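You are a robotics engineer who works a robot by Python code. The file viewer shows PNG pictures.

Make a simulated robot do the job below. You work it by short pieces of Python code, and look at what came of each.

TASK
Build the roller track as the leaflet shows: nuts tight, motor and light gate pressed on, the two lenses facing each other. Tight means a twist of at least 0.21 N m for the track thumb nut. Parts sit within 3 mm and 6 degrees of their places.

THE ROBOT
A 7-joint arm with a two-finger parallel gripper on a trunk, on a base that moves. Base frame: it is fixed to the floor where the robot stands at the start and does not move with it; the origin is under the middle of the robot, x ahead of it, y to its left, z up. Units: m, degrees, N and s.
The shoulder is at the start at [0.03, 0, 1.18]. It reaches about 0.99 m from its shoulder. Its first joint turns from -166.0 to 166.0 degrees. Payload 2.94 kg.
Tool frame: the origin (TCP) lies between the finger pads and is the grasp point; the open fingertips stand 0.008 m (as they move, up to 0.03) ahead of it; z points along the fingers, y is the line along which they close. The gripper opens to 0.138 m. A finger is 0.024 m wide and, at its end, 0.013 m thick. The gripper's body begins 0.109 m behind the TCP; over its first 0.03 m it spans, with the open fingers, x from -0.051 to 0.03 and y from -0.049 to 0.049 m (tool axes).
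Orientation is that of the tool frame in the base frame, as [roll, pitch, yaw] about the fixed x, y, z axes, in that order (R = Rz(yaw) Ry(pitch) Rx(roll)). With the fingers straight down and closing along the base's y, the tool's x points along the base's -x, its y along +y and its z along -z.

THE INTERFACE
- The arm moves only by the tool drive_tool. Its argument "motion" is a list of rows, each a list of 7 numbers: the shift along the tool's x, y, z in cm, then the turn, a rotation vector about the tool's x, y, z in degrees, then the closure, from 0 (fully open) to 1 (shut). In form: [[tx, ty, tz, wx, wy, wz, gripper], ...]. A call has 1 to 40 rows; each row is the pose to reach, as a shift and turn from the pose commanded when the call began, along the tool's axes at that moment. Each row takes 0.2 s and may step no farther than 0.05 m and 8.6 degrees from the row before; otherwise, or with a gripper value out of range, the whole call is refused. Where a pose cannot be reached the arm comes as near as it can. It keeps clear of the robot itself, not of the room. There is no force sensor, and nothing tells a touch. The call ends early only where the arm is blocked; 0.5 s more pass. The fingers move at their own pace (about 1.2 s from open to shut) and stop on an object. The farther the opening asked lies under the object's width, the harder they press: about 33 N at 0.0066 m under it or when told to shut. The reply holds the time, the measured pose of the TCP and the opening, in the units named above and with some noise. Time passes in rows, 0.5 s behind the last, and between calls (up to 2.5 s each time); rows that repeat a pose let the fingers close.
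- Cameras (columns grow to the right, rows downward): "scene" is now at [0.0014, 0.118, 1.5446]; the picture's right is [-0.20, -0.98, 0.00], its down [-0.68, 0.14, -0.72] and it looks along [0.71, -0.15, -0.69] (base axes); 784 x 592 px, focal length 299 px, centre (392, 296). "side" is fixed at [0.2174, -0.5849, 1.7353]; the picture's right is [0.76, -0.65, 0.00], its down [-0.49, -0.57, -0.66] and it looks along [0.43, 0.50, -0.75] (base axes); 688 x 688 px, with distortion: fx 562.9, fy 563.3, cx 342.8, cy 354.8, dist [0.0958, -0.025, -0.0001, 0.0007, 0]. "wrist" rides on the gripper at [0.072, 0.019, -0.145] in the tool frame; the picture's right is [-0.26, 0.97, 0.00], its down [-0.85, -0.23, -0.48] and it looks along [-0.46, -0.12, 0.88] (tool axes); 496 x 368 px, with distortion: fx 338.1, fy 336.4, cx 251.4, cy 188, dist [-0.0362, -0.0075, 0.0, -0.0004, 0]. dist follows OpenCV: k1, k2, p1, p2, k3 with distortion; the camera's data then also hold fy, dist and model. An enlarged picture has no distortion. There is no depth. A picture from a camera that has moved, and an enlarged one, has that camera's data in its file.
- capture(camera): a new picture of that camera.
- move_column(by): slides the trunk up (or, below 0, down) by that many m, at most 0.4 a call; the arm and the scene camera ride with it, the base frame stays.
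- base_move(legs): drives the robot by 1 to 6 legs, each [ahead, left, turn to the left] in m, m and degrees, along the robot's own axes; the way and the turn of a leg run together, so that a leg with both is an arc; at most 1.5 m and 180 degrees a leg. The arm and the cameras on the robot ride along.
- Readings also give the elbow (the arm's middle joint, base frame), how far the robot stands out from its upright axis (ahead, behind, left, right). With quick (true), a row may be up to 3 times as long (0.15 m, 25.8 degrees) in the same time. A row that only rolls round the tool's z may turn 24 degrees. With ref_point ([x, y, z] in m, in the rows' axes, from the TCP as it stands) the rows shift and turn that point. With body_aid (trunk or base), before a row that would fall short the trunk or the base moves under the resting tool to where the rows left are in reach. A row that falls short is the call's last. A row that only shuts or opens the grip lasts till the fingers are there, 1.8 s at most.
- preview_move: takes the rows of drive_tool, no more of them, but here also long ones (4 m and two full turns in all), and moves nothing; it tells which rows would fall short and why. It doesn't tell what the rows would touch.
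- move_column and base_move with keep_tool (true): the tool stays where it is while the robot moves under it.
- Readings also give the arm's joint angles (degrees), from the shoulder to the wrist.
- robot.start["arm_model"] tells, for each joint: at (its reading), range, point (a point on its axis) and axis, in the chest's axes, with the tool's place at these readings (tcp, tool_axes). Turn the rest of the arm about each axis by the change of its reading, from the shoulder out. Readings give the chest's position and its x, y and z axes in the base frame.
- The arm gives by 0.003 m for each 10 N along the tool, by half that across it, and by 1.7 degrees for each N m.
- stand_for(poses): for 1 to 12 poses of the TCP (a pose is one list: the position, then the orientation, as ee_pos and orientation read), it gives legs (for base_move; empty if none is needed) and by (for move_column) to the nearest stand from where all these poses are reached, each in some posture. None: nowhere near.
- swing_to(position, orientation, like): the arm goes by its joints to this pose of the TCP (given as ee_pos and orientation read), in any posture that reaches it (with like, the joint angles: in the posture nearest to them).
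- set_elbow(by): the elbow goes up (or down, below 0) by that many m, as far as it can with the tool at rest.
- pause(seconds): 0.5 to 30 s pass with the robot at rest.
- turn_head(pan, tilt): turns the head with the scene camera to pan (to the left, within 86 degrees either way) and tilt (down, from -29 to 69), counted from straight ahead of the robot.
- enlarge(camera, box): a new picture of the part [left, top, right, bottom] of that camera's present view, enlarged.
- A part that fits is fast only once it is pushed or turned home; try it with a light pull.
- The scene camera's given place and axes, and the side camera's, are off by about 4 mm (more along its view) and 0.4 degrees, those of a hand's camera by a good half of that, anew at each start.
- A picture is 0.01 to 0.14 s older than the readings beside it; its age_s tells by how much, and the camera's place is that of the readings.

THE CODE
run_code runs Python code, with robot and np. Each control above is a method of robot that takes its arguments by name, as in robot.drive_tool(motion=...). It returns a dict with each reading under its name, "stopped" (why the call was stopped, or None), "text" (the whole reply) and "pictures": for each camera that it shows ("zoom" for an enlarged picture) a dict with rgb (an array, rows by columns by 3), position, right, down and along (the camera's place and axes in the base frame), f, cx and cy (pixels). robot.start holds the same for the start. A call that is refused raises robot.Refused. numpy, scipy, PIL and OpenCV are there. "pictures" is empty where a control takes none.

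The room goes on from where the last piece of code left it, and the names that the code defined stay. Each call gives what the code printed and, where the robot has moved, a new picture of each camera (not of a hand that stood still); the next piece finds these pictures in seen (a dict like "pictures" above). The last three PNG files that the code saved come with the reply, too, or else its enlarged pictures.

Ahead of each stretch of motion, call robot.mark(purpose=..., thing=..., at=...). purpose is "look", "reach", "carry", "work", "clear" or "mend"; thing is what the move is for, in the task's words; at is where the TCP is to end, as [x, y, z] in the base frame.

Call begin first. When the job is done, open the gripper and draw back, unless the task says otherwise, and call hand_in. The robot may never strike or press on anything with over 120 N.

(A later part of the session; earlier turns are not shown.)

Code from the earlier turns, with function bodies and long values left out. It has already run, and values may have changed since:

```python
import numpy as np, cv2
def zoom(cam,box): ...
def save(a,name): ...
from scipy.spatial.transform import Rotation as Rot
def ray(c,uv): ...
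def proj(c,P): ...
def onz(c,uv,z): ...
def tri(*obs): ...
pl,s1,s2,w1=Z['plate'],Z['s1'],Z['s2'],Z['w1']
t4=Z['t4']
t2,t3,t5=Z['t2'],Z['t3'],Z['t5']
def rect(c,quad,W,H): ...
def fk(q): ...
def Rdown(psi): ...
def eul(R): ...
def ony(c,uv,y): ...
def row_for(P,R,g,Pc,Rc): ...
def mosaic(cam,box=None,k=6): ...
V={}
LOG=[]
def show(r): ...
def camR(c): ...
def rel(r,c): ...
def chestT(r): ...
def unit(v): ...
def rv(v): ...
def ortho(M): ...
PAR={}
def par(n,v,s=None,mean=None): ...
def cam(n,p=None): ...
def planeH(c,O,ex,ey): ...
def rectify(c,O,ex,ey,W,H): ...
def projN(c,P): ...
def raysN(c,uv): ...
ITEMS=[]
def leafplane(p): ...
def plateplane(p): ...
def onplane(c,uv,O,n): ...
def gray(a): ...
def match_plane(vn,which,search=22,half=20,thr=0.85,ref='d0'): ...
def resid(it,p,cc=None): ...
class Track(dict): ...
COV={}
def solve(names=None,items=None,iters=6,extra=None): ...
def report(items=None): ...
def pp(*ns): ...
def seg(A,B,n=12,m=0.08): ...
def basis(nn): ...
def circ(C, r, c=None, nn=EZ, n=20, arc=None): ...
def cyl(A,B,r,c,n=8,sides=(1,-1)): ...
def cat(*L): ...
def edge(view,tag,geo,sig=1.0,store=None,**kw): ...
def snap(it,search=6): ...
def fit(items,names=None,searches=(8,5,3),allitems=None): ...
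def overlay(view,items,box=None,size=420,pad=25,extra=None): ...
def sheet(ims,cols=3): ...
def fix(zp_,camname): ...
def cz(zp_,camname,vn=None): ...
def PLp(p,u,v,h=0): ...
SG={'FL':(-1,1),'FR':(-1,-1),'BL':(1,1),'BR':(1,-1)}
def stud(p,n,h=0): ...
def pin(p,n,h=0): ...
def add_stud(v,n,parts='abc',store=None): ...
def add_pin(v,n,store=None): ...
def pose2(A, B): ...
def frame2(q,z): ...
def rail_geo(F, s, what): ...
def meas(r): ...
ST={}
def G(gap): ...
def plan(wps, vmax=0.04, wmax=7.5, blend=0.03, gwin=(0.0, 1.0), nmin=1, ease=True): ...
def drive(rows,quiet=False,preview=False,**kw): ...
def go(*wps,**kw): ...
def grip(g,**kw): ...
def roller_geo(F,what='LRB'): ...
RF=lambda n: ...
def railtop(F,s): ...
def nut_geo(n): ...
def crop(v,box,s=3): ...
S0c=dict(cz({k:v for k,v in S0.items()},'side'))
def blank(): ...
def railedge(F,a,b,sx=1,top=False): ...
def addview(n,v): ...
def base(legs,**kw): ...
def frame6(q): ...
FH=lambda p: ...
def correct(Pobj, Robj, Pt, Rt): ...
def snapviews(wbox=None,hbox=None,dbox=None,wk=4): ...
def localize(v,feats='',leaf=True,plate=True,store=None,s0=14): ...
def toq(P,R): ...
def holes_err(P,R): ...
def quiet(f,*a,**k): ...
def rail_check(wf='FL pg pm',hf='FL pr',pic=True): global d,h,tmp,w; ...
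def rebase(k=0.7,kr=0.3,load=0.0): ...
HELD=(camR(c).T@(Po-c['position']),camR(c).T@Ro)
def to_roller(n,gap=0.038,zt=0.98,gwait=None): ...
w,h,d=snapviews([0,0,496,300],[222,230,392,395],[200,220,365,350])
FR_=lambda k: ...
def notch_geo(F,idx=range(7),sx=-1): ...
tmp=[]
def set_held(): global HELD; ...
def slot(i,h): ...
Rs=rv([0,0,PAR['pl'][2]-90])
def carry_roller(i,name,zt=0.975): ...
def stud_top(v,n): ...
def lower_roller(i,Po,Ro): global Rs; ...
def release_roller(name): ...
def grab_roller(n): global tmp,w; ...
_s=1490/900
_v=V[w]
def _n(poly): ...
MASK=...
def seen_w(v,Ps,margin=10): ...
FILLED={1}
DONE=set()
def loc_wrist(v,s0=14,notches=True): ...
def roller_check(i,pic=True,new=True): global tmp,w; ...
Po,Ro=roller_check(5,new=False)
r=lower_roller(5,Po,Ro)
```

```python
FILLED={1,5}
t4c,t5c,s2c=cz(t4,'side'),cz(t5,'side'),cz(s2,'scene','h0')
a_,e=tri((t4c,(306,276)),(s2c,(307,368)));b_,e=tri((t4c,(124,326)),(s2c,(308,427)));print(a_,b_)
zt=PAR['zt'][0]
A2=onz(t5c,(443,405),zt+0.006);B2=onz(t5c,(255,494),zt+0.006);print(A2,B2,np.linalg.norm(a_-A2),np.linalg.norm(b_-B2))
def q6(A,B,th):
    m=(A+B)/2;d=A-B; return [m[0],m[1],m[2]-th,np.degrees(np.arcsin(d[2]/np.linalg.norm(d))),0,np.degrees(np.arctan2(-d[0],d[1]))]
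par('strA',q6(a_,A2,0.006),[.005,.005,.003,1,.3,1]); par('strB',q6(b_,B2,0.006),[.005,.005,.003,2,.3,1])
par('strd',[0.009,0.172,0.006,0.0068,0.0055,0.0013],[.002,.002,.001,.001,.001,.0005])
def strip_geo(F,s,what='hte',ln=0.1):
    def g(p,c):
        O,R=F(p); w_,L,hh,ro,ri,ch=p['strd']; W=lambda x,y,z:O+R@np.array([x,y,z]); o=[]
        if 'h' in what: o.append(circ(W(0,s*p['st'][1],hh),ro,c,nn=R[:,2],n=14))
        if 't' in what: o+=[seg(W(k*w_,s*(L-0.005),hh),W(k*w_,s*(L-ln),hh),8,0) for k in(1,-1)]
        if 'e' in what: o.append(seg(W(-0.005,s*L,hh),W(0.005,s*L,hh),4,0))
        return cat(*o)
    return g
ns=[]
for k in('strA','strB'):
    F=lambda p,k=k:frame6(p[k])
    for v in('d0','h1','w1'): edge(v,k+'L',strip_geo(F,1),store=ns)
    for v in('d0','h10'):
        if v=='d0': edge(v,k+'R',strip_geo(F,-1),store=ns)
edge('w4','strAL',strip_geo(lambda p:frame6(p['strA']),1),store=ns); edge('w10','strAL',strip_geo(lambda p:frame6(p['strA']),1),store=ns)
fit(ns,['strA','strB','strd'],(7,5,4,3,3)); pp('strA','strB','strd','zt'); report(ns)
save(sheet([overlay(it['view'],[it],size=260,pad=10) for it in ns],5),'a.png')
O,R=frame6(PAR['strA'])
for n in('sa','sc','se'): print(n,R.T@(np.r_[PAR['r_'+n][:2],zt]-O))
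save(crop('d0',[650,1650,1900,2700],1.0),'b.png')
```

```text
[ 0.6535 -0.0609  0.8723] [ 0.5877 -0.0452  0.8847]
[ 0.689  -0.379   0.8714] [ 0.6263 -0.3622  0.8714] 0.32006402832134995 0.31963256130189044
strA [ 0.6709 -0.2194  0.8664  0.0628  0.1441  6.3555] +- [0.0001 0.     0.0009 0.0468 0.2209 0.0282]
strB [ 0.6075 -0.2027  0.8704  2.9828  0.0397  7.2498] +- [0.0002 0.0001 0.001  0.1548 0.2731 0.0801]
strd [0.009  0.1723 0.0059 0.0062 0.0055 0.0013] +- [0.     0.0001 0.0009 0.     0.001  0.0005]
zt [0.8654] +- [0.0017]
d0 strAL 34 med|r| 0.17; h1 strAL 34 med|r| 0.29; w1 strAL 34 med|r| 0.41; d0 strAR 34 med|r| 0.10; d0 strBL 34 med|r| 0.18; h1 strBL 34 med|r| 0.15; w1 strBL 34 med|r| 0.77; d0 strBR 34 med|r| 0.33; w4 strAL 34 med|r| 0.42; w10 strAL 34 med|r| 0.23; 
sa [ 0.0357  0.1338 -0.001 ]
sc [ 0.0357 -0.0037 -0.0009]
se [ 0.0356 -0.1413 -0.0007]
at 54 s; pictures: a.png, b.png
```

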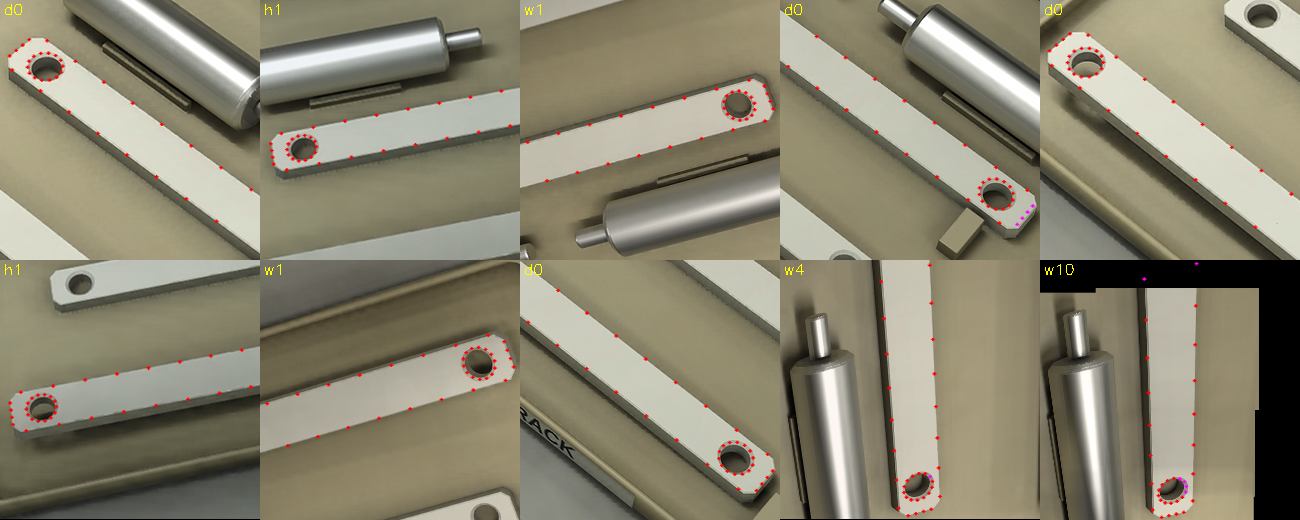

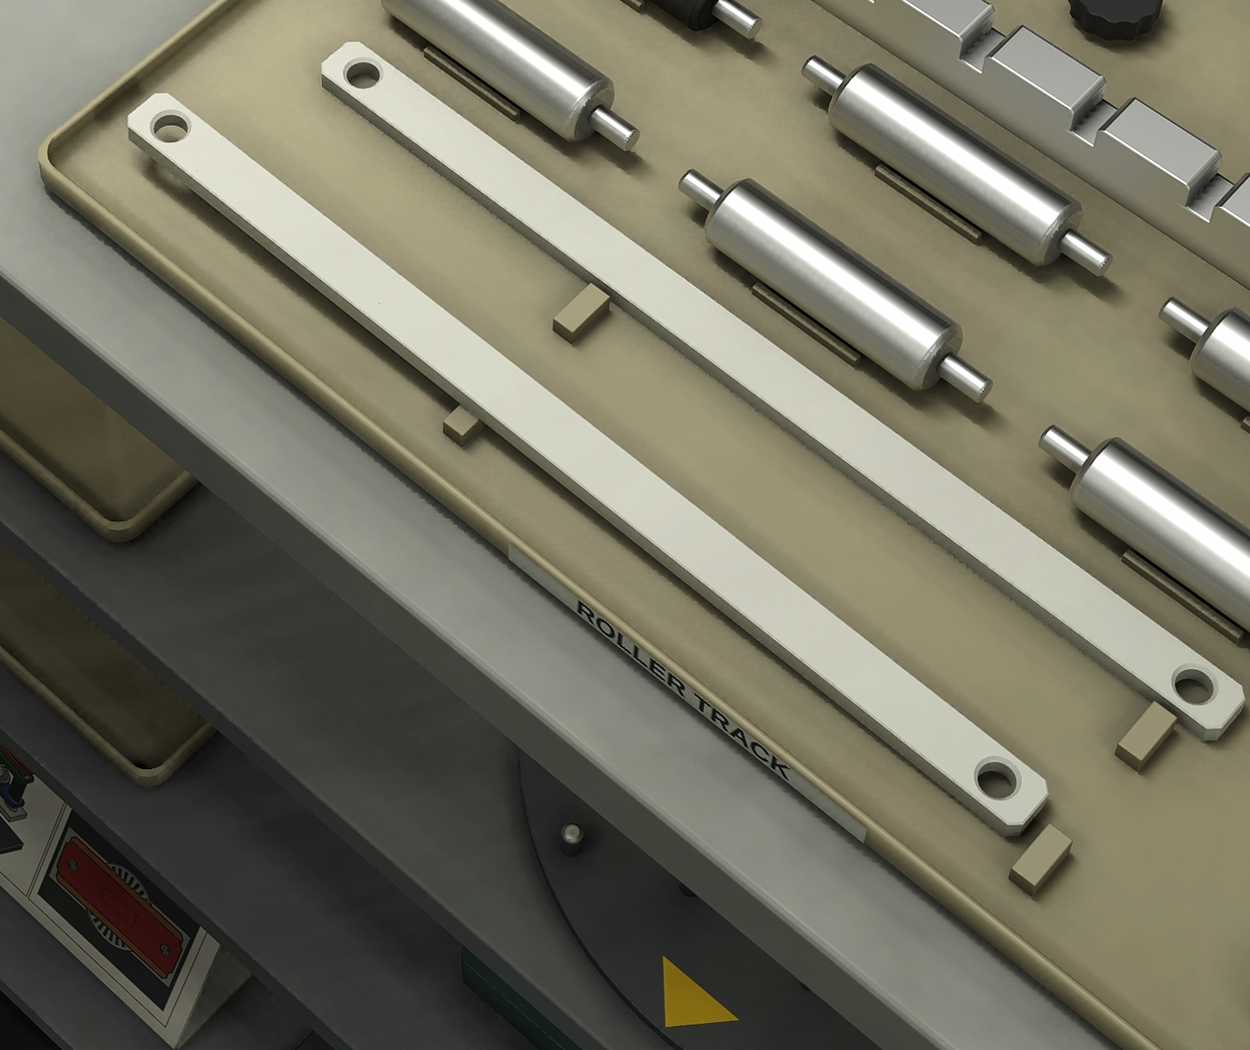

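```python
def hand_eye():
    ps,rs=[],[]
    for n,v in V.items():
        if v['cam']=='wrist' and 'ee' in v and any(it['view']==n for it in ITEMS):
            c=cam(n); P_,R_=v['ee']; ps.append(R_.T@(c['position']-P_)); rs.append(R_.T@camR(c))
    ps=np.array(ps); Rm_=Rot.from_matrix(rs).mean()
    print(len(ps),ps.mean(0),ps.std(0),(Rot.from_matrix(rs)*Rm_.inv()).as_rotvec(degrees=True).std(0))
    return ps.mean(0),Rm_.as_matrix()
HE=hand_eye()
def toolof(v):
    c=cam(v); R_=camR(c)@HE[1].T; return c['position']-R_@HE[0],R_
def intool(v,P): P_,R_=toolof(v); return R_.T@(P-P_)
for nm,o in dict(tip1=(('d2',(267,484)),('w2',(289,611))),tip2=(('h2',(435,461)),('w2',(337,748))),capfar=(('d2',(326,380)),('w2',(140,739))),capnear=(('d2',(205,502)),('w2',(715,599)))).items():
    a_,e=tri(*[(cam(v),uv) for v,uv in o]); print(nm,intool('w2',a_),e)
for nm,o in dict(capL=(('d11',(346.6,292.6)),('w11',(583,545))),capR=(('d11',(265.3,235.8)),('w11',(902,465)))).items():
    a_,e=tri(*[(cam(v),uv) for v,uv in o]); print(nm,intool('w11',a_),e)
def on_tool_x(v,uv,x):
    o,dd=ray(cam(v),uv); P_,R_=toolof(v); o=R_.T@(o-P_); dd=R_.T@dd; return o+dd*(x-o[0])/dd[0]
s4=1600/650
print('gap18',on_tool_x('w4',(161*s4,294*s4),0.0155),on_tool_x('w4',(317*s4,254*s4),0.0155))
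print('gap138',on_tool_x('w1',(1158*2,215*2),0.0155),on_tool_x('w1',(153*2,455*2),0.0155))
print('roller in tool',HE[0]+HE[1]@HELD[0])
save(np.hstack([crop('d2',[90,380,350,600],2.6),crop('d11',[250,220,450,390],3.365)]),'a.png')
```

```text
9 [ 0.0723  0.0183 -0.1457] [0.0008 0.001  0.0004] [0.0986 0.1039 0.1579]
tip1 [ 0.012  -0.0204  0.0259] [0.4, 0.4]
tip2 [-0.0113 -0.0206  0.0265] [0.0, 0.0]
capfar [ 0.0135 -0.034  -0.0106] [0.2, 0.2]
capnear [ 0.0135  0.0334 -0.0099] [0.0, 0.0]
capL [ 0.013  -0.0257 -0.0106] [0.3, 0.3]
capR [ 0.0134  0.0246 -0.01  ] [0.6, 0.6]
gap18 [ 0.0155 -0.0209 -0.0161] [ 0.0155  0.0223 -0.0148]
gap138 [ 0.0155  0.0804 -0.0342] [ 0.0155 -0.0789 -0.0354]
roller in tool [ 0.0009 -0.0005  0.0239]
at 54 s; pictures: a.png
```

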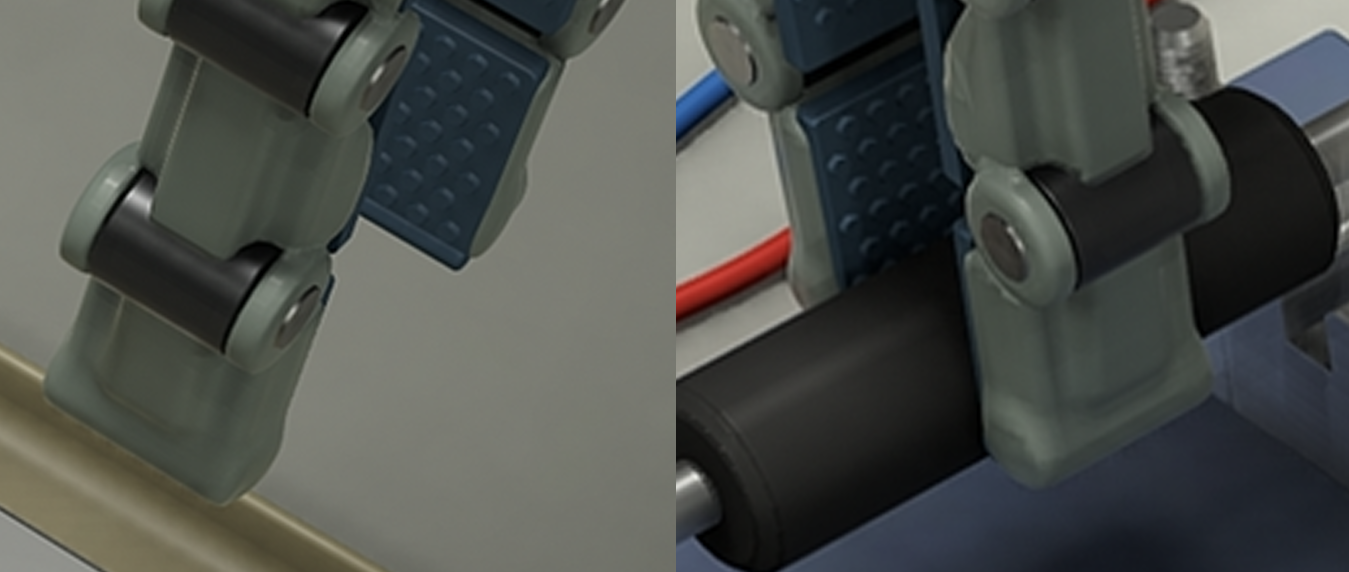

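```python
def to_roller(n,gap=0.038,zt=0.975,z=0.8995):
    q=PAR['r_'+n]; Rg=Rdown(90+q[2]); tgt=np.array([q[0],q[1],z])
    robot.mark(purpose='reach',thing='black roller' if n[0]=='k' else 'steel roller',at=[float(x) for x in tgt])
    up=np.r_[ST['P'][:2],zt]
    return go((up,ST['R'],ST['g']),(np.r_[tgt[:2],zt],Rg,G(gap) if gap>0.034 else ST['g']),(tgt,Rg,G(gap) if gap>0.034 else ST['g']),blend=0.035)
def release_roller(name,gap=0.0305):
    rebase(0.5)
    robot.mark(purpose='clear',thing=name,at=[float(ST['P'][0]),float(ST['P'][1]),0.975])
    return grip(G(gap),quiet=True)
def roller_cycle(prev,n,i,front,gap=0.031):
    global Po,Ro,r
    release_roller(prev,gap)
    r=to_roller(n,gap=0.031 if front else 0.038,z=0.900 if front else 0.8995)
    assert np.linalg.norm(ST['dP'])<0.0035
    r=grab_roller(n)
    r=carry_roller(i,'steel roller')
    Po,Ro=roller_check(i,pic=False)
    assert np.linalg.norm(Po-slot(i,0.045))<0.0045 and (tmp[0]['w']>0.3).sum()>=20
    r=lower_roller(i,Po,Ro); FILLED.add(i)
    u=proj(S0c,slot(i,0.035)); save(zoom('side',[u[0]-40,u[1]-40,u[0]+40,u[1]+40]),'z.png')
roller_cycle('black roller','sa',2,True)
```

```text
t 58.5 P [ 0.6921 -0.0827  0.8994] dP mm [ 0.5 -0.2 -0.6] dR [-0.31  0.07  0.06] gap 0.0308 q [14.6, 35.9, 3.2, 112.7, -3.9, 31.6, -99.7] chestz 1.1801
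t 59.2 P [ 0.692  -0.0827  0.8994] dP mm [ 0.4 -0.2 -0.6] dR [-0.31  0.07  0.06] gap 0.024 q [14.6, 35.8, 3.2, 112.7, -3.9, 31.6, -99.7] chestz 1.1801
held [ 0.6923 -0.0821  0.8764 -0.0242 -0.      4.666 ] tray [ 0.6916 -0.0825  6.337 ] edges 20
w14 held 26 med|r| 0.17; 
t 63.1 P [0.7242 0.3413 0.9379] dP mm [ 0.6  1.5 -1.8] dR [0.2  0.04 0.21] gap 0.024 q [-39.8, 50.9, -12.6, 74.7, 12.0, 55.6, 25.0] chestz 1.178
w15 6 2 [ 0.0006 -0.0001  0.0001 -0.0497 -0.1236  0.0529] [0.0002 0.0002 0.0001 0.0417 0.0415 0.0243]
w15 leaf 12 med|r| 0.30; w15 plate 4 med|r| 0.63; w15 FLt 10 med|r| 0.10; w15 BLt 10 med|r| 0.10; w15 rBn 9 med|r| 0.56; 
w15 held 26 med|r| 0.34; 
slip in hand mm [-0.6 -0.1  0.4]
axle end - slot (depth, along, up) mm [ 1.2  1.8 21.4]
axle end - slot (depth, along, up) mm [ 1.2  2.  21.9]
[ -1.   -2.  -21.8]
t 64.5 P [0.722  0.34   0.9179] dP mm [-0.6  2.2 -0. ] dR [ 0.2  -0.03 -0.69] gap 0.024 q [-39.6, 52.5, -12.3, 75.2, 12.5, 53.6, 25.5] chestz 1.178
at 65 s; pictures: scene, wrist, side, z.png
```

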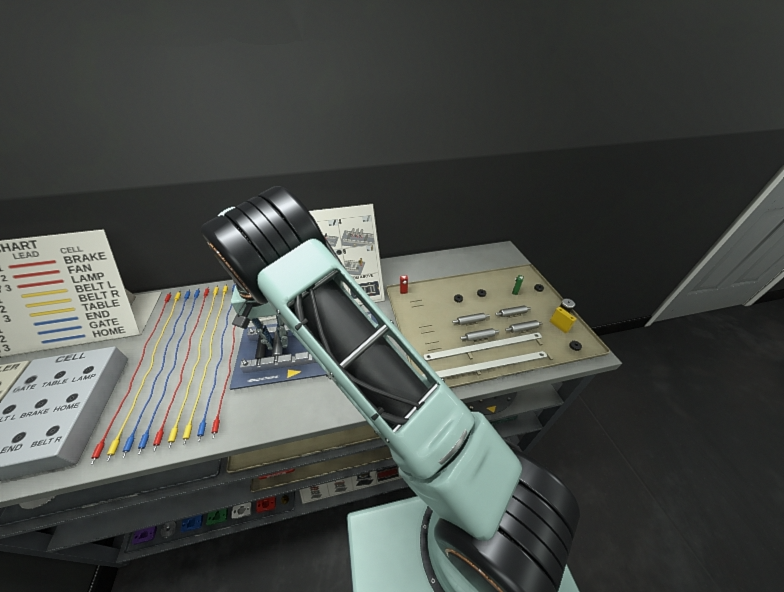

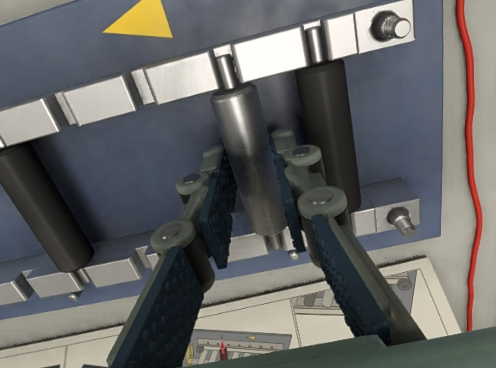

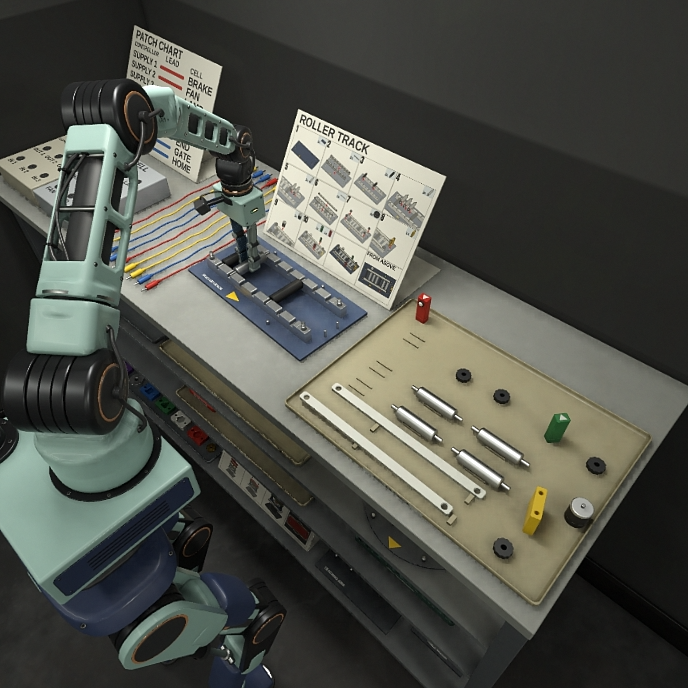

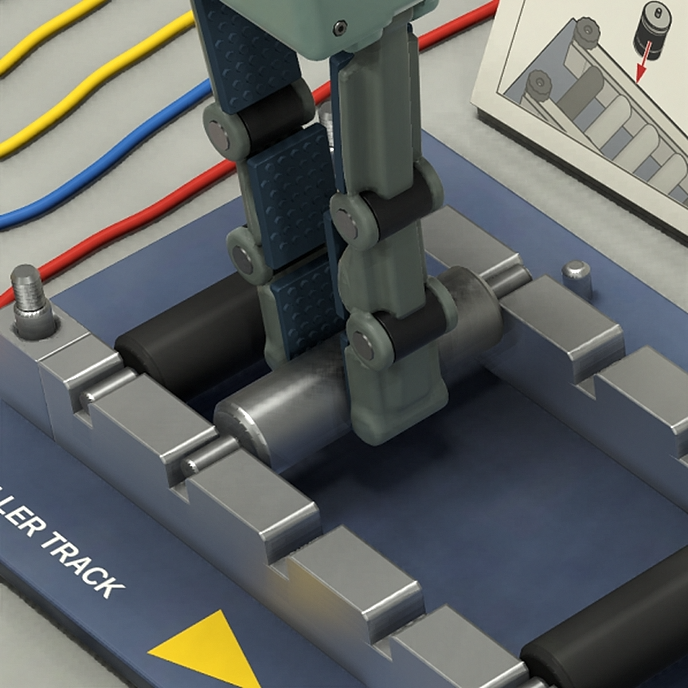

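```python
wprev=w
w,_,d=snapviews([0,0,496,368],None,[195,215,310,330],wk=3)
its=loc_wrist(w)
Pt_,Rt_=toolof(w)
def roller_prior(v):
    Pt_,Rt_=toolof(v); P_=Pt_+Rt_@[0.0,-0.0005,0.0235]; yv=-Rt_[:,0]; zv=-Rt_[:,2]
    return toq(P_,np.stack([np.cross(yv,zv),yv,zv],1))
par('held',roller_prior(w),[.002,.002,.001,.4,.01,.3]); tmp=[]; edge(w,'held',roller_geo(FH,'LR'),store=tmp)
fit(tmp,['held'],(8,6,4,3)); report(tmp); Po,Ro=FH(PAR); Rp=rv([0,0,PAR['pl'][2]])
for s in(-1,1): print(np.round(Rp.T@(Po+s*0.052*Ro[:,1]-slot(2,0.022))*1000-[s*52,0,0],1))
save(np.hstack([overlay(w,tmp,box=[560,90,860,390],size=500),overlay(w,tmp,box=[720,600,960,840],size=500)]),'a.png')
```

```text
w16 2 2 [ 0.0016 -0.0018 -0.0001  0.1066  0.0475  0.1318] [0.0002 0.0002 0.0001 0.0479 0.0546 0.0262]
w16 leaf 4 med|r| 0.72; w16 plate 4 med|r| 0.77; w16 FLt 10 med|r| 0.15; w16 BLt 10 med|r| 0.27; w16 rBn 9 med|r| 0.57; 
w16 held 26 med|r| 0.21; 
[ 0.6 -1.   1.8]
[0.6 0.2 1.5]
at 65 s; pictures: a.png
```

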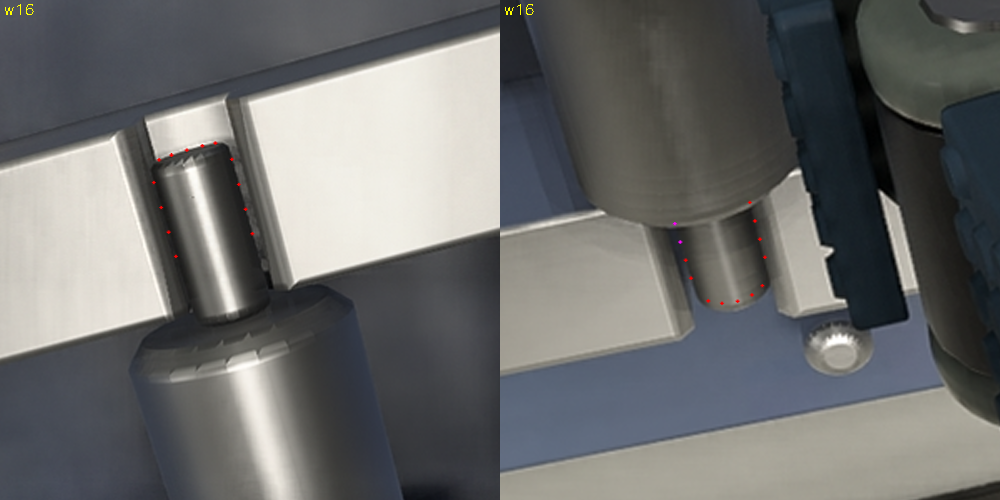

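```python
def side_shift(d):
    print(match_plane(d,'plate',search=8,half=16),match_plane(d,'leaf',search=8))
    for it in ITEMS:
        if it['view']==d and it['tag'] in('plate','leaf'): print(it['tag'],(resid(it,PAR)*it['sig']).reshape(-1,2).mean(0))
    ITEMS[:]=[it for it in ITEMS if it['view']!=d]
side_shift(d)
for v in('w11','w15','w16'):
    for it in ITEMS:
        if it['view']==v and it['tag'] in('plate','leaf'): print(v,it['tag'],np.round(it['tgt']).tolist(),np.round((resid(it,PAR)*it['sig']).reshape(-1,2),2).tolist())
```

```text
7 4
plate [-0.0167 -0.2309]
leaf [-0.2934 -0.057 ]
w11 leaf [[103.0, 1061.0], [916.0, 926.0], [717.0, 958.0], [170.0, 1056.0]] [[0.69, 0.51], [0.74, 0.03], [0.71, 0.17], [0.76, 0.3]]
w11 plate [[462.0, 34.0], [328.0, 162.0], [161.0, 152.0]] [[0.44, 0.15], [0.05, 0.16], [0.0, 0.42]]
w15 leaf [[204.0, 1031.0], [635.0, 1039.0], [852.0, 940.0], [277.0, 1026.0], [683.0, 978.0], [31.0, 1079.0]] [[0.35, 0.2], [0.49, -0.18], [0.38, -0.31], [0.2, 0.19], [0.28, -0.05], [-0.73, 0.61]]
w15 plate [[542.0, 107.0], [369.0, 91.0]] [[0.96, 0.29], [-0.47, 0.79]]
w16 leaf [[871.0, 1003.0], [690.0, 1043.0]] [[0.69, -0.18], [0.76, 1.09]]
w16 plate [[520.0, 121.0], [330.0, 106.0]] [[1.08, 0.51], [0.18, 1.02]]
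at 65 s; pictures: none, as the robot has not moved
```

```python
def toolofp(v,p):
    c=cam(v,p); R_=camR(c)@HE[1].T; return c['position']-R_@HE[0],R_
B_ROL=np.array([[0,-1,0],[-1,0,0],[0,0,-1.]])
def FHand(v,B):
    def F(p):
        P_,R_=toolofp(v,p); q=p['hand']; return P_+R_@q[:3],R_@rv(q[3:])@B
    return F
for v in('w10','w12','w13','w14','w15'):
    par('hand',[0,-0.0005,0.0237,0,0,0],[.003,.0004,.001,.01,.3,.25]); t_=[]; edge(v,'held',roller_geo(FHand(v,B_ROL),'LR'),store=t_)
    fit(t_,['hand'],(12,8,5,3)); print(v,PAR['hand'],int((t_[0]['w']>0.3).sum()),np.median(abs(resid(t_[0],PAR))))
def fit_hand_roller(v,first):
    global tmp
    if first: par('hand',[0,-0.0005,0.0237,0,0,0],[.003,.0003,.001,.01,.3,.2])
    tmp=[]; edge(v,'held',roller_geo(FHand(v,B_ROL),'LR'),store=tmp)
    fit(tmp,['hand'],(12,8,5,3) if first else (5,3,3)); n_=int((tmp[0]['w']>0.3).sum())
    print('in hand',PAR['hand'],'edges',n_,'res %.2f'%np.median(abs(resid(tmp[0],PAR))))
    assert n_>=18 and abs(PAR['hand'][5])<0.7
    par('held',toq(*FHand(v,B_ROL)(PAR)))
def grab_roller(n):
    global w
    r=grip(1.0); assert 0.022<r['finger_gap']<0.026
    w,_,_=snapviews([170,20,340,270],None,None,wk=3); fit_hand_roller(w,True); return r
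def roller_check(i,pic=True,new=True):
    global w
    if new: w,_,_=snapviews([0,0,496,368],None,None,wk=3)
    its=loc_wrist(w); fit_hand_roller(w,False); Po,Ro=FH(PAR); Rp=rv([0,0,PAR['pl'][2]])
    for s in(-1,1): print('axle end - slot (depth, along, up) mm',np.round(Rp.T@(Po+s*0.052*Ro[:,1]-slot(i,0.022))*1000-[s*52,0,0],1))
    if pic: save(overlay(w,its+tmp,box=[0,0,1490,1110],size=800),'a.png')
    return Po,Ro
def roller_cycle(prev,n,i,front,gap=0.031):
    global Po,Ro,r
    release_roller(prev,gap)
    r=to_roller(n,gap=0.031 if front else 0.038,z=0.900 if front else 0.8995)
    assert np.linalg.norm(ST['dP'])<0.0035
    r=grab_roller(n)
    r=carry_roller(i,'steel roller')
    Po,Ro=roller_check(i,pic=False)
    assert np.linalg.norm(Po-slot(i,0.045))<0.0045
    r=lower_roller(i,Po,Ro); FILLED.add(i)
    u=proj(S0c,slot(i,0.035)); save(zoom('side',[u[0]-40,u[1]-40,u[0]+40,u[1]+40]),'z.png')
ST['R']=rv([0,0,-0.0])@ST['R']; ST['dP']=ST['dP']*[1,0.5,0]; ST['dR']=ST['dR']*0
roller_cycle('steel roller','sb_',3,False)
```

```text
w10 [ 0.0003 -0.0004  0.0227  0.     -0.0769 -0.1101] 25 0.07080180004937109
w12 [ 0.0009 -0.0005  0.0238  0.      0.0001  0.0126] 22 0.07519684352355727
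w13 [ 0.0012 -0.0004  0.0235  0.     -0.0393 -0.1048] 26 0.13211324568792643
w14 [-0.0022 -0.0005  0.0231  0.     -0.0597 -0.0358] 25 0.06953002309786238
w15 [-0.0015 -0.0005  0.0225  0.     -0.1159 -0.087 ] 26 0.12276726352805423
t 69.7 P [ 0.7677 -0.2138  0.8998] dP mm [-0.5 -1.3  0.3] dR [0.1  0.01 0.06] gap 0.0381 q [28.4, 47.4, 5.4, 88.8, -5.6, 44.1, -111.8] chestz 1.18
t 70.4 P [ 0.7675 -0.2139  0.8998] dP mm [-0.7 -1.4  0.3] dR [0.1  0.01 0.06] gap 0.024 q [28.4, 47.4, 5.4, 88.8, -5.6, 44.1, -111.8] chestz 1.1799
in hand [-0.0028 -0.0006  0.023   0.     -0.0188 -0.0644] edges 25 res 0.11
t 74.6 P [0.7289 0.2958 0.9404] dP mm [ 3.5 -1.1  0.3] dR [ 0.07 -0.03 -0.15] gap 0.024 q [-37.2, 47.6, -13.2, 81.1, 12.1, 52.6, 22.8] chestz 1.1796
w18 8 0 [-0.0002 -0.0001  0.0001  0.0087  0.1904 -0.2408] [0.0002 0.0002 0.0001 0.0401 0.0441 0.0186]
w18 leaf 16 med|r| 0.27; w18 BLt 10 med|r| 0.13; w18 pra 11 med|r| 0.44; w18 rBn 18 med|r| 0.42; 
in hand [-0.003  -0.0006  0.0233 -0.      0.0093 -0.0612] edges 25 res 0.10
axle end - slot (depth, along, up) mm [ 4.5 -1.6 24. ]
axle end - slot (depth, along, up) mm [ 4.5 -1.3 24.3]
Traceback (most recent call last):
  File "code54", line 43, in <module>
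    roller_cycle('steel roller','sb_',3,False)
    ~~~~~~~~~~~~^^^^^^^^^^^^^^^^^^^^^^^^^^^^^^
  File "code54", line 39, in roller_cycle
    assert np.linalg.norm(Po-slot(i,0.045))<0.0045
           ^^^^^^^^^^^^^^^^^^^^^^^^^^^^^^^^^^^^^^^
AssertionError
at 75 s; pictures: scene, wrist, side, 547_zoom.png, 548_zoom.png, 549_zoom.png
```

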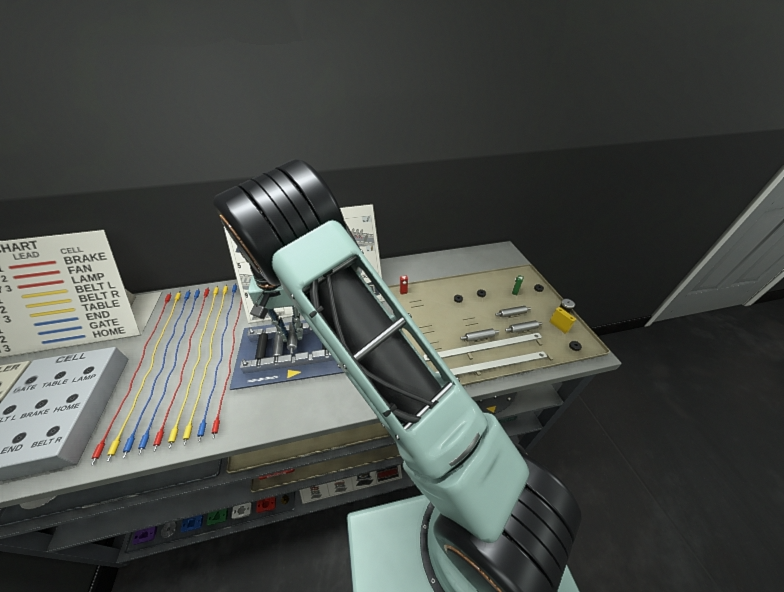

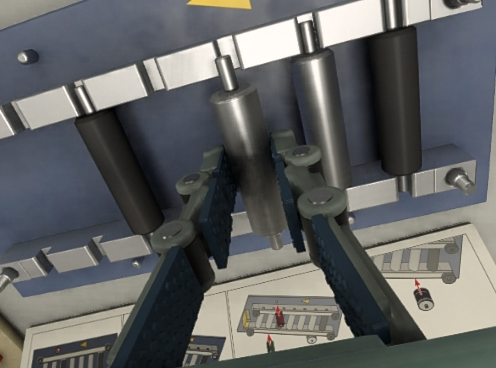

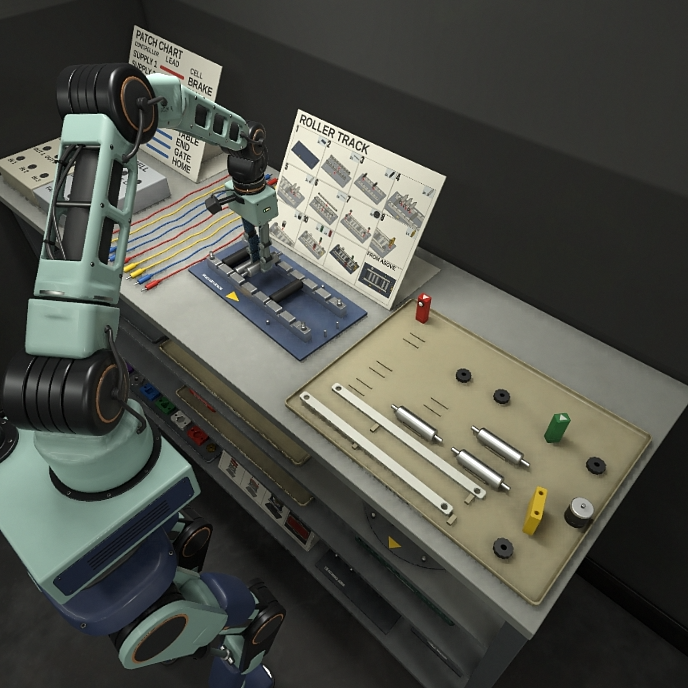

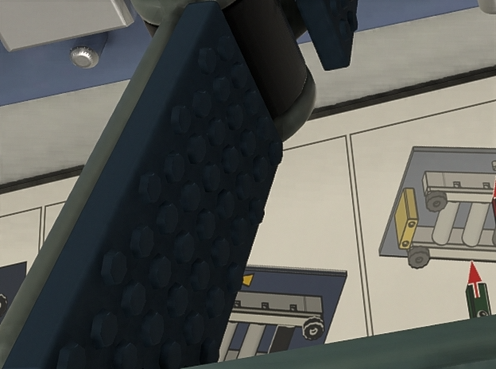

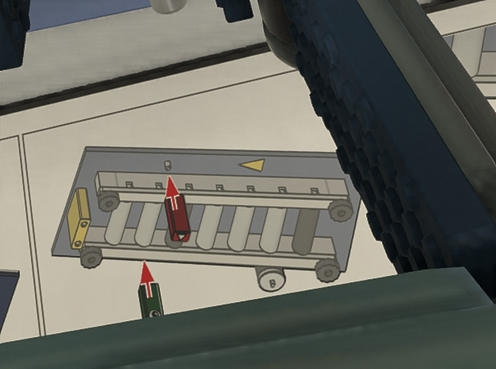

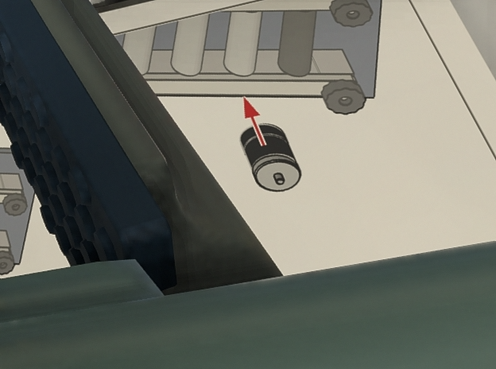

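```python
def lower_roller(i,Po,Ro):
    global Rs
    Rs=rv([0,0,(PAR['rF'][2]+PAR['rB'][2])/2-90])
    q=toq(Po,Ro); q[4]=0; Po,Ro=frame6(q)
    P1,Rc=correct(Po,Ro,slot(i,0.042),Rs); P2,Rc=correct(Po,Ro,slot(i,0.0218),Rs); print(np.round((P2-ST['P'])*1000,1))
    return go((P1,Rc,1),(P2,Rc,1),vmax=0.007,blend=0.002)
r=lower_roller(3,Po,Ro); FILLED.add(3)
u=proj(S0c,slot(3,0.035)); save(zoom('side',[u[0]-40,u[1]-40,u[0]+40,u[1]+40]),'z.png')
```

```text
[ -4.5   1.2 -24.4]
t 76.0 P [0.723  0.2969 0.9153] dP mm [ 2.1 -1.2 -0.4] dR [-0.04  0.13  0.11] gap 0.024 q [-37.1, 49.4, -12.6, 82.2, 12.5, 49.9, 22.7] chestz 1.1796
at 76 s; pictures: scene, wrist, side, z.png
```

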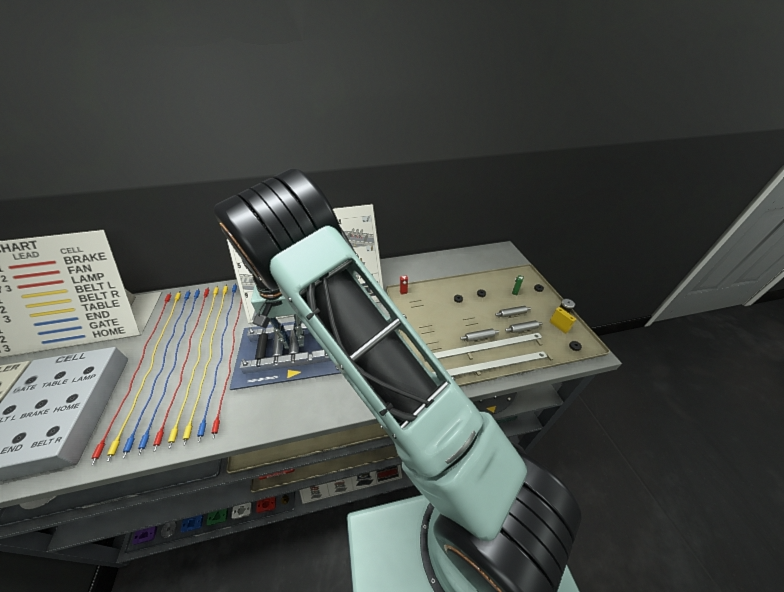

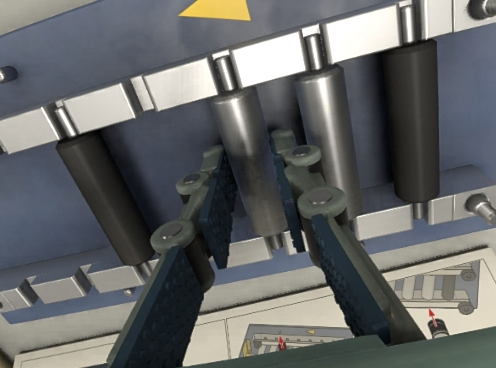

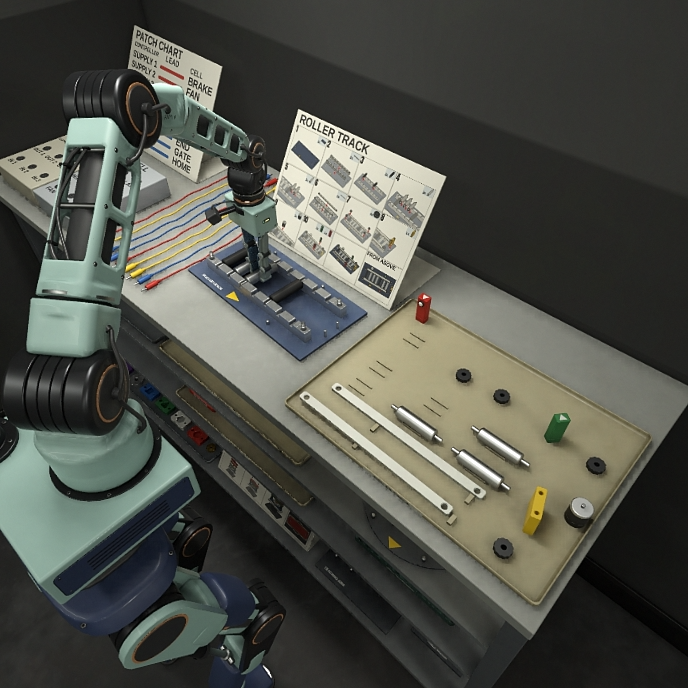

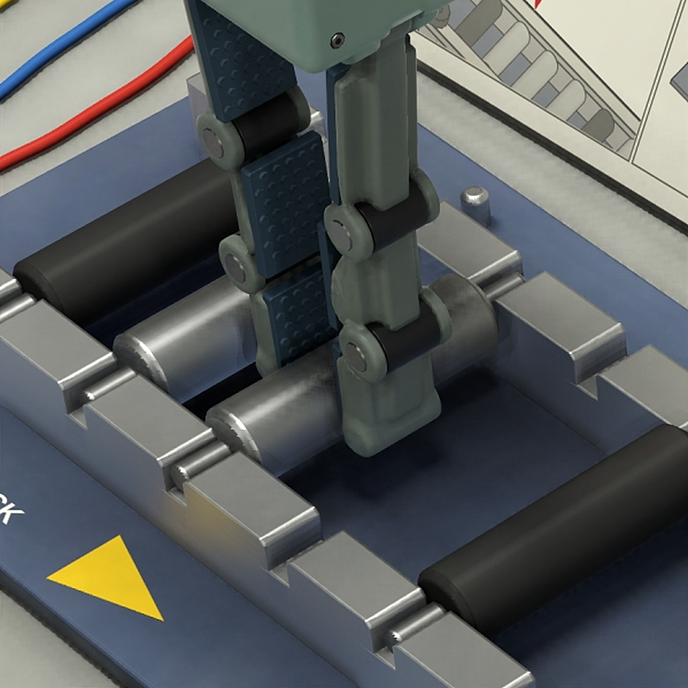

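```python
def rebase_vis(v,kr=0.7):
    P_,R_=toolof(v); Pc_,Rc_=V[v]['cmd']; dP=P_-Pc_; dR=Rot.from_matrix(R_@Rc_.T).as_rotvec(degrees=True)
    print('rebase',np.round(dP*1000,1),np.round(dR,2))
    ST['P']=ST['P']+dP; ST['R']=rv(kr*dR)@ST['R']; V[v]['cmd']=(Pc_+dP,rv(kr*dR)@Rc_)
def release_roller(name,gap=0.031):
    rebase_vis(w)
    robot.mark(purpose='clear',thing=name,at=[float(ST['P'][0]),float(ST['P'][1]),0.975])
    return grip(G(gap),quiet=True)
def roller_cycle(prev,n,i,front,gap=0.031):
    global Po,Ro,r
    blank()
    release_roller(prev,gap)
    r=to_roller(n,gap=0.031 if front else 0.038,z=0.9005 if front else 0.900)
    assert np.linalg.norm(ST['dP'])<0.0045
    r=grab_roller(n)
    r=carry_roller(i,'steel roller')
    Po,Ro=roller_check(i,pic=False)
    assert np.linalg.norm(Po-slot(i,0.045))<0.006
    r=lower_roller(i,Po,Ro); FILLED.add(i)
    u=proj(S0c,slot(i,0.035)); save(zoom('side',[u[0]-40,u[1]-40,u[0]+40,u[1]+40]),'z.png')
roller_cycle('steel roller','sc',4,True,gap=0.0315)
```

```text
rebase [ 2.7 -1.5  0.4] [ 0.07 -0.17  0.16]
t 81.0 P [ 0.7023 -0.2179  0.9018] dP mm [-4.4  1.3  1.3] dR [-0.01  0.1  -0.14] gap 0.032 q [30.5, 40.2, 3.8, 103.1, -4.3, 36.9, -115.0] chestz 1.1798
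Traceback (most recent call last):
  File "code56", line 22, in <module>
    roller_cycle('steel roller','sc',4,True,gap=0.0315)
    ~~~~~~~~~~~~^^^^^^^^^^^^^^^^^^^^^^^^^^^^^^^^^^^^^^^
  File "code56", line 15, in roller_cycle
    assert np.linalg.norm(ST['dP'])<0.0045
           ^^^^^^^^^^^^^^^^^^^^^^^^^^^^^^^
AssertionError
at 81 s; pictures: scene, wrist, side, z.png
```

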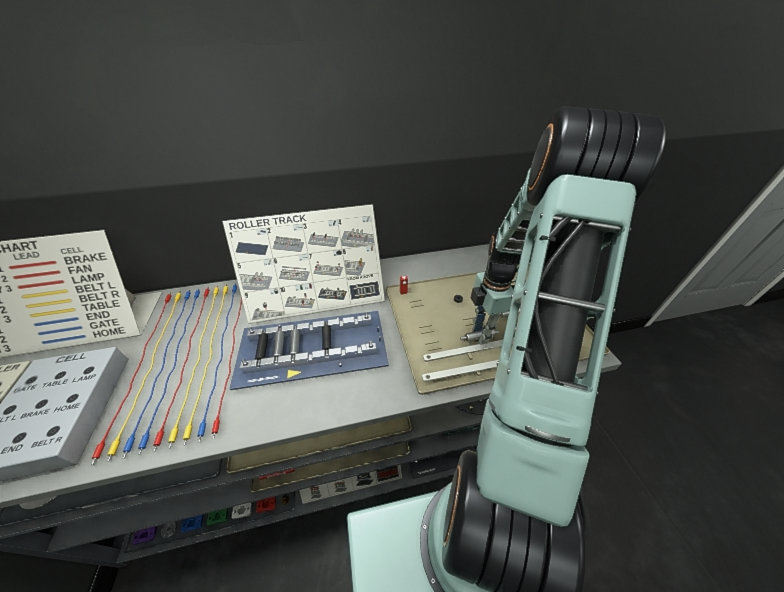

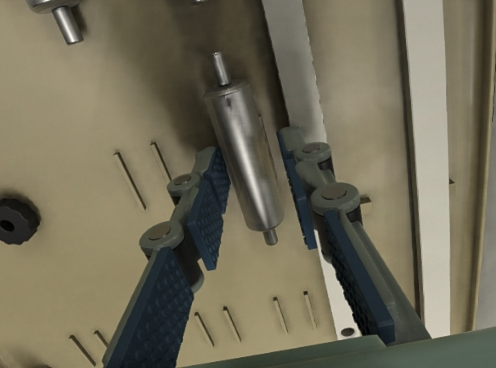

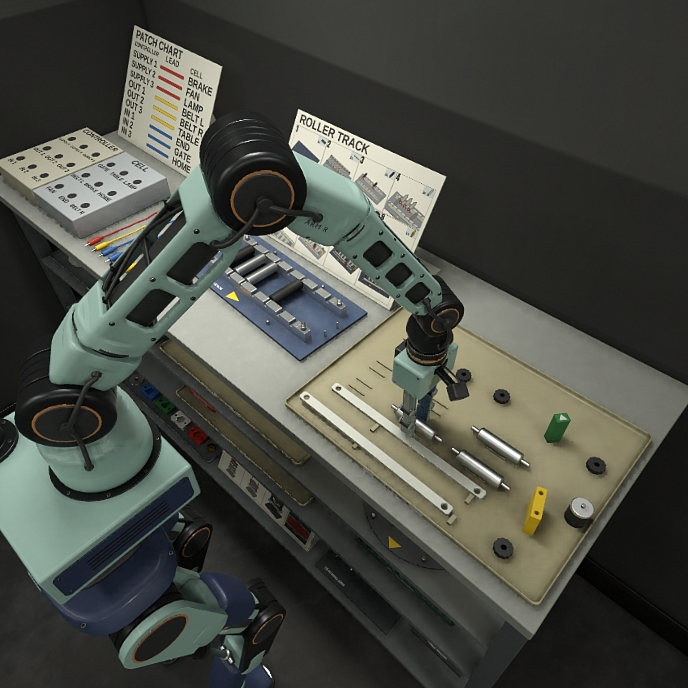

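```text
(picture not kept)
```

```python
L=[l for l in LOG if 'cmdP' in l and l['clock']>14]
chp=np.mean([l['chest position'] for l in L],0); chR=Rot.from_matrix([ortho(np.array(l['chest axes']).T) for l in L]).mean().as_matrix()
print(chp,np.std([l['chest position'] for l in L],0),Rot.from_matrix(chR).as_rotvec(degrees=True),np.std([Rot.from_matrix(ortho(np.array(l['chest axes']).T)).as_rotvec(degrees=True) for l in L],0))
for l in L:
    if abs(l['finger_gap'])>0:
        Pf,Rf,_=fk(l['joint angles']); Pf=chp+chR@Pf; Rf=chR@Rf; Pm,Rm=meas(l)
        f=lambda a,b:np.round(Rot.from_matrix(a@b.T).as_rotvec(degrees=True),2)
        print('%.1f'%l['clock'],np.round(l['cmdP'],3),'ee-cmd',np.round((Pm-l['cmdP'])*1000,1),f(Rm,l['cmdR']),'fk-cmd',np.round((Pf-l['cmdP'])*1000,1),f(Rf,l['cmdR']))
```

```text
[ 0.2152 -0.0337  1.1795] [0.0004 0.0008 0.0009] [-0.0019  0.0033  5.3632] [0.0045 0.0098 0.0027]
15.9 [0.78  0.261 0.963] ee-cmd [ 1.3 -4.1 -2.1] [ 0.03 -0.1   0.31] fk-cmd [ 0.7 -4.5 -1.4] [ 0.12 -0.08  0.23]
17.1 [0.779 0.261 0.949] ee-cmd [ 2.1 -3.6 -0.9] [0.03 0.1  0.02] fk-cmd [ 1.2 -4.4 -0.6] [ 0.    0.01 -0.07]
18.8 [0.78  0.261 0.909] ee-cmd [ 2.  -4.3 -0.7] [-0.13  0.19 -0.15] fk-cmd [ 0.9 -3.9 -0.2] [-0.09  0.07  0.06]
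19.6 [0.78  0.261 0.909] ee-cmd [ 2.1 -4.3 -0.7] [-0.13  0.09 -0.15] fk-cmd [ 1.2 -3.8 -0.8] [-0.08  0.08 -0.04]
24.1 [ 0.815 -0.277  0.9  ] ee-cmd [-1.  -4.3 -1.3] [-0.18 -0.22  0.02] fk-cmd [ 0.5 -3.7 -2.1] [-0.15 -0.12  0.2 ]
24.8 [ 0.815 -0.28   0.9  ] ee-cmd [-0.5 -1.3 -0.5] [-0.13 -0.06  0.01] fk-cmd [ 1.2 -0.7 -1.2] [-0.1  -0.05  0.19]
29.7 [0.677 0.247 0.96 ] ee-cmd [ 0.5 -3.1 -0.6] [ 0.34 -0.02  0.16] fk-cmd [ 0.8 -2.1 -1.6] [0.19 0.03 0.11]
32.2 [0.676 0.248 0.906] ee-cmd [ 1.7 -1.8  0.6] [0.11 0.07 0.21] fk-cmd [ 1.1 -2.5  0.3] [0.05 0.02 0.12]
32.7 [0.677 0.247 0.906] ee-cmd [ 0.8 -0.2  0.3] [0.08 0.05 0.15] fk-cmd [ 0.3 -1.  -0.5] [0.02 0.01 0.05]
36.2 [ 0.753 -0.076  0.9  ] ee-cmd [0.1 1.2 0.2] [ 0.1   0.01 -0.33] fk-cmd [-0.   0.6  0.1] [ 0.07 -0.01 -0.37]
37.0 [ 0.753 -0.076  0.9  ] ee-cmd [0.1 1.2 0.3] [ 0.11 -0.09  0.07] fk-cmd [-0.   0.1  0.1] [ 0.02 -0.02  0.16]
41.2 [0.722 0.382 0.938] ee-cmd [ 1.6  0.2 -0.9] [ 0.1   0.04 -0.31] fk-cmd [1.5 0.4 0.8] [ 0.23  0.04 -0.33]
42.8 [0.72  0.382 0.916] ee-cmd [ 0.7  1.  -0. ] [ 0.1   0.03 -0.28] fk-cmd [0.4 0.8 0.3] [ 0.14  0.09 -0.31]
43.3 [0.72  0.383 0.916] ee-cmd [0.4 0.6 0.2] [ 0.07  0.02 -0.2 ] fk-cmd [-0.1  0.1  0.9] [ 0.13  0.09 -0.24]
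47.5 [ 0.861 -0.064  0.9  ] ee-cmd [-0.8  1.4  0.4] [-0.11  0.09 -0.05] fk-cmd [-0.5  1.6  0.4] [-0.2   0.08  0.09]
48.3 [ 0.861 -0.064  0.9  ] ee-cmd [-0.8  1.3  0.4] [-0.11  0.09 -0.05] fk-cmd [-0.5  1.6  0.4] [-0.2   0.08  0.09]
52.4 [0.731 0.21  0.939] ee-cmd [-0.1 -1.1 -0.1] [-0.29 -0.09  0.14] fk-cmd [ 0.5 -0.   0.9] [-0.3  -0.21  0.18]
53.8 [0.733 0.211 0.916] ee-cmd [ 0.1 -0.1  0.3] [-0.2  -0.01 -0.15] fk-cmd [-0.2  0.1  1. ] [-0.22 -0.11 -0.1 ]
54.4 [0.733 0.211 0.916] ee-cmd [-0.2  0.1 -1.1] [-0.14 -0.   -0.11] fk-cmd [-0.5 -0.2  0.3] [-0.18 -0.11 -0.07]
58.5 [ 0.692 -0.083  0.9  ] ee-cmd [ 0.5 -0.2 -0.6] [-0.31  0.07  0.06] fk-cmd [ 0.3 -1.  -1.5] [-0.16  0.12  0.05]
59.2 [ 0.692 -0.083  0.9  ] ee-cmd [ 0.4 -0.2 -0.6] [-0.31  0.07  0.06] fk-cmd [ 0.8 -1.1 -0.7] [-0.18  0.02  0.05]
63.1 [0.724 0.34  0.94 ] ee-cmd [ 0.6  1.5 -1.8] [0.2  0.04 0.21] fk-cmd [ 0.5 -0.4 -0.9] [0.14 0.04 0.12]
64.5 [0.723 0.338 0.918] ee-cmd [-0.6  2.2 -0. ] [ 0.2  -0.03 -0.69] fk-cmd [0.4 1.  1.3] [ 0.25 -0.07 -0.68]
65.3 [0.722 0.338 0.918] ee-cmd [ 0.5 -0.1 -3.1] [-0.3  -0.08 -0.19] fk-cmd [ 0.3 -0.  -0.2] [-0.27 -0.05 -0.15]
69.7 [ 0.768 -0.212  0.9  ] ee-cmd [-0.5 -1.3  0.3] [0.1  0.01 0.06] fk-cmd [ 0.7 -1.7 -1.2] [0.08 0.01 0.11]
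70.4 [ 0.768 -0.212  0.9  ] ee-cmd [-0.7 -1.4  0.3] [0.1  0.01 0.06] fk-cmd [ 0.7 -1.7 -1.2] [0.08 0.01 0.11]
74.6 [0.725 0.297 0.94 ] ee-cmd [ 3.5 -1.1  0.3] [ 0.07 -0.03 -0.15] fk-cmd [ 3.  -0.9  0.1] [ 0.01 -0.17 -0.07]
76.0 [0.721 0.298 0.916] ee-cmd [ 2.1 -1.2 -0.4] [-0.04  0.13  0.11] fk-cmd [ 2.7 -2.3  0.2] [-0.   -0.06  0.05]
76.7 [0.724 0.297 0.916] ee-cmd [-2.4  0.4 -1. ] [-0.08  0.05  0.09] fk-cmd [-2.9  0.5 -1.8] [-0.08  0.18  0.05]
81.0 [ 0.707 -0.219  0.9  ] ee-cmd [-4.4  1.3  1.3] [-0.01  0.1  -0.14] fk-cmd [-3.8  0.7  0.3] [-0.11  0.11 -0.13]
at 81 s; pictures: none, as the robot has not moved
```

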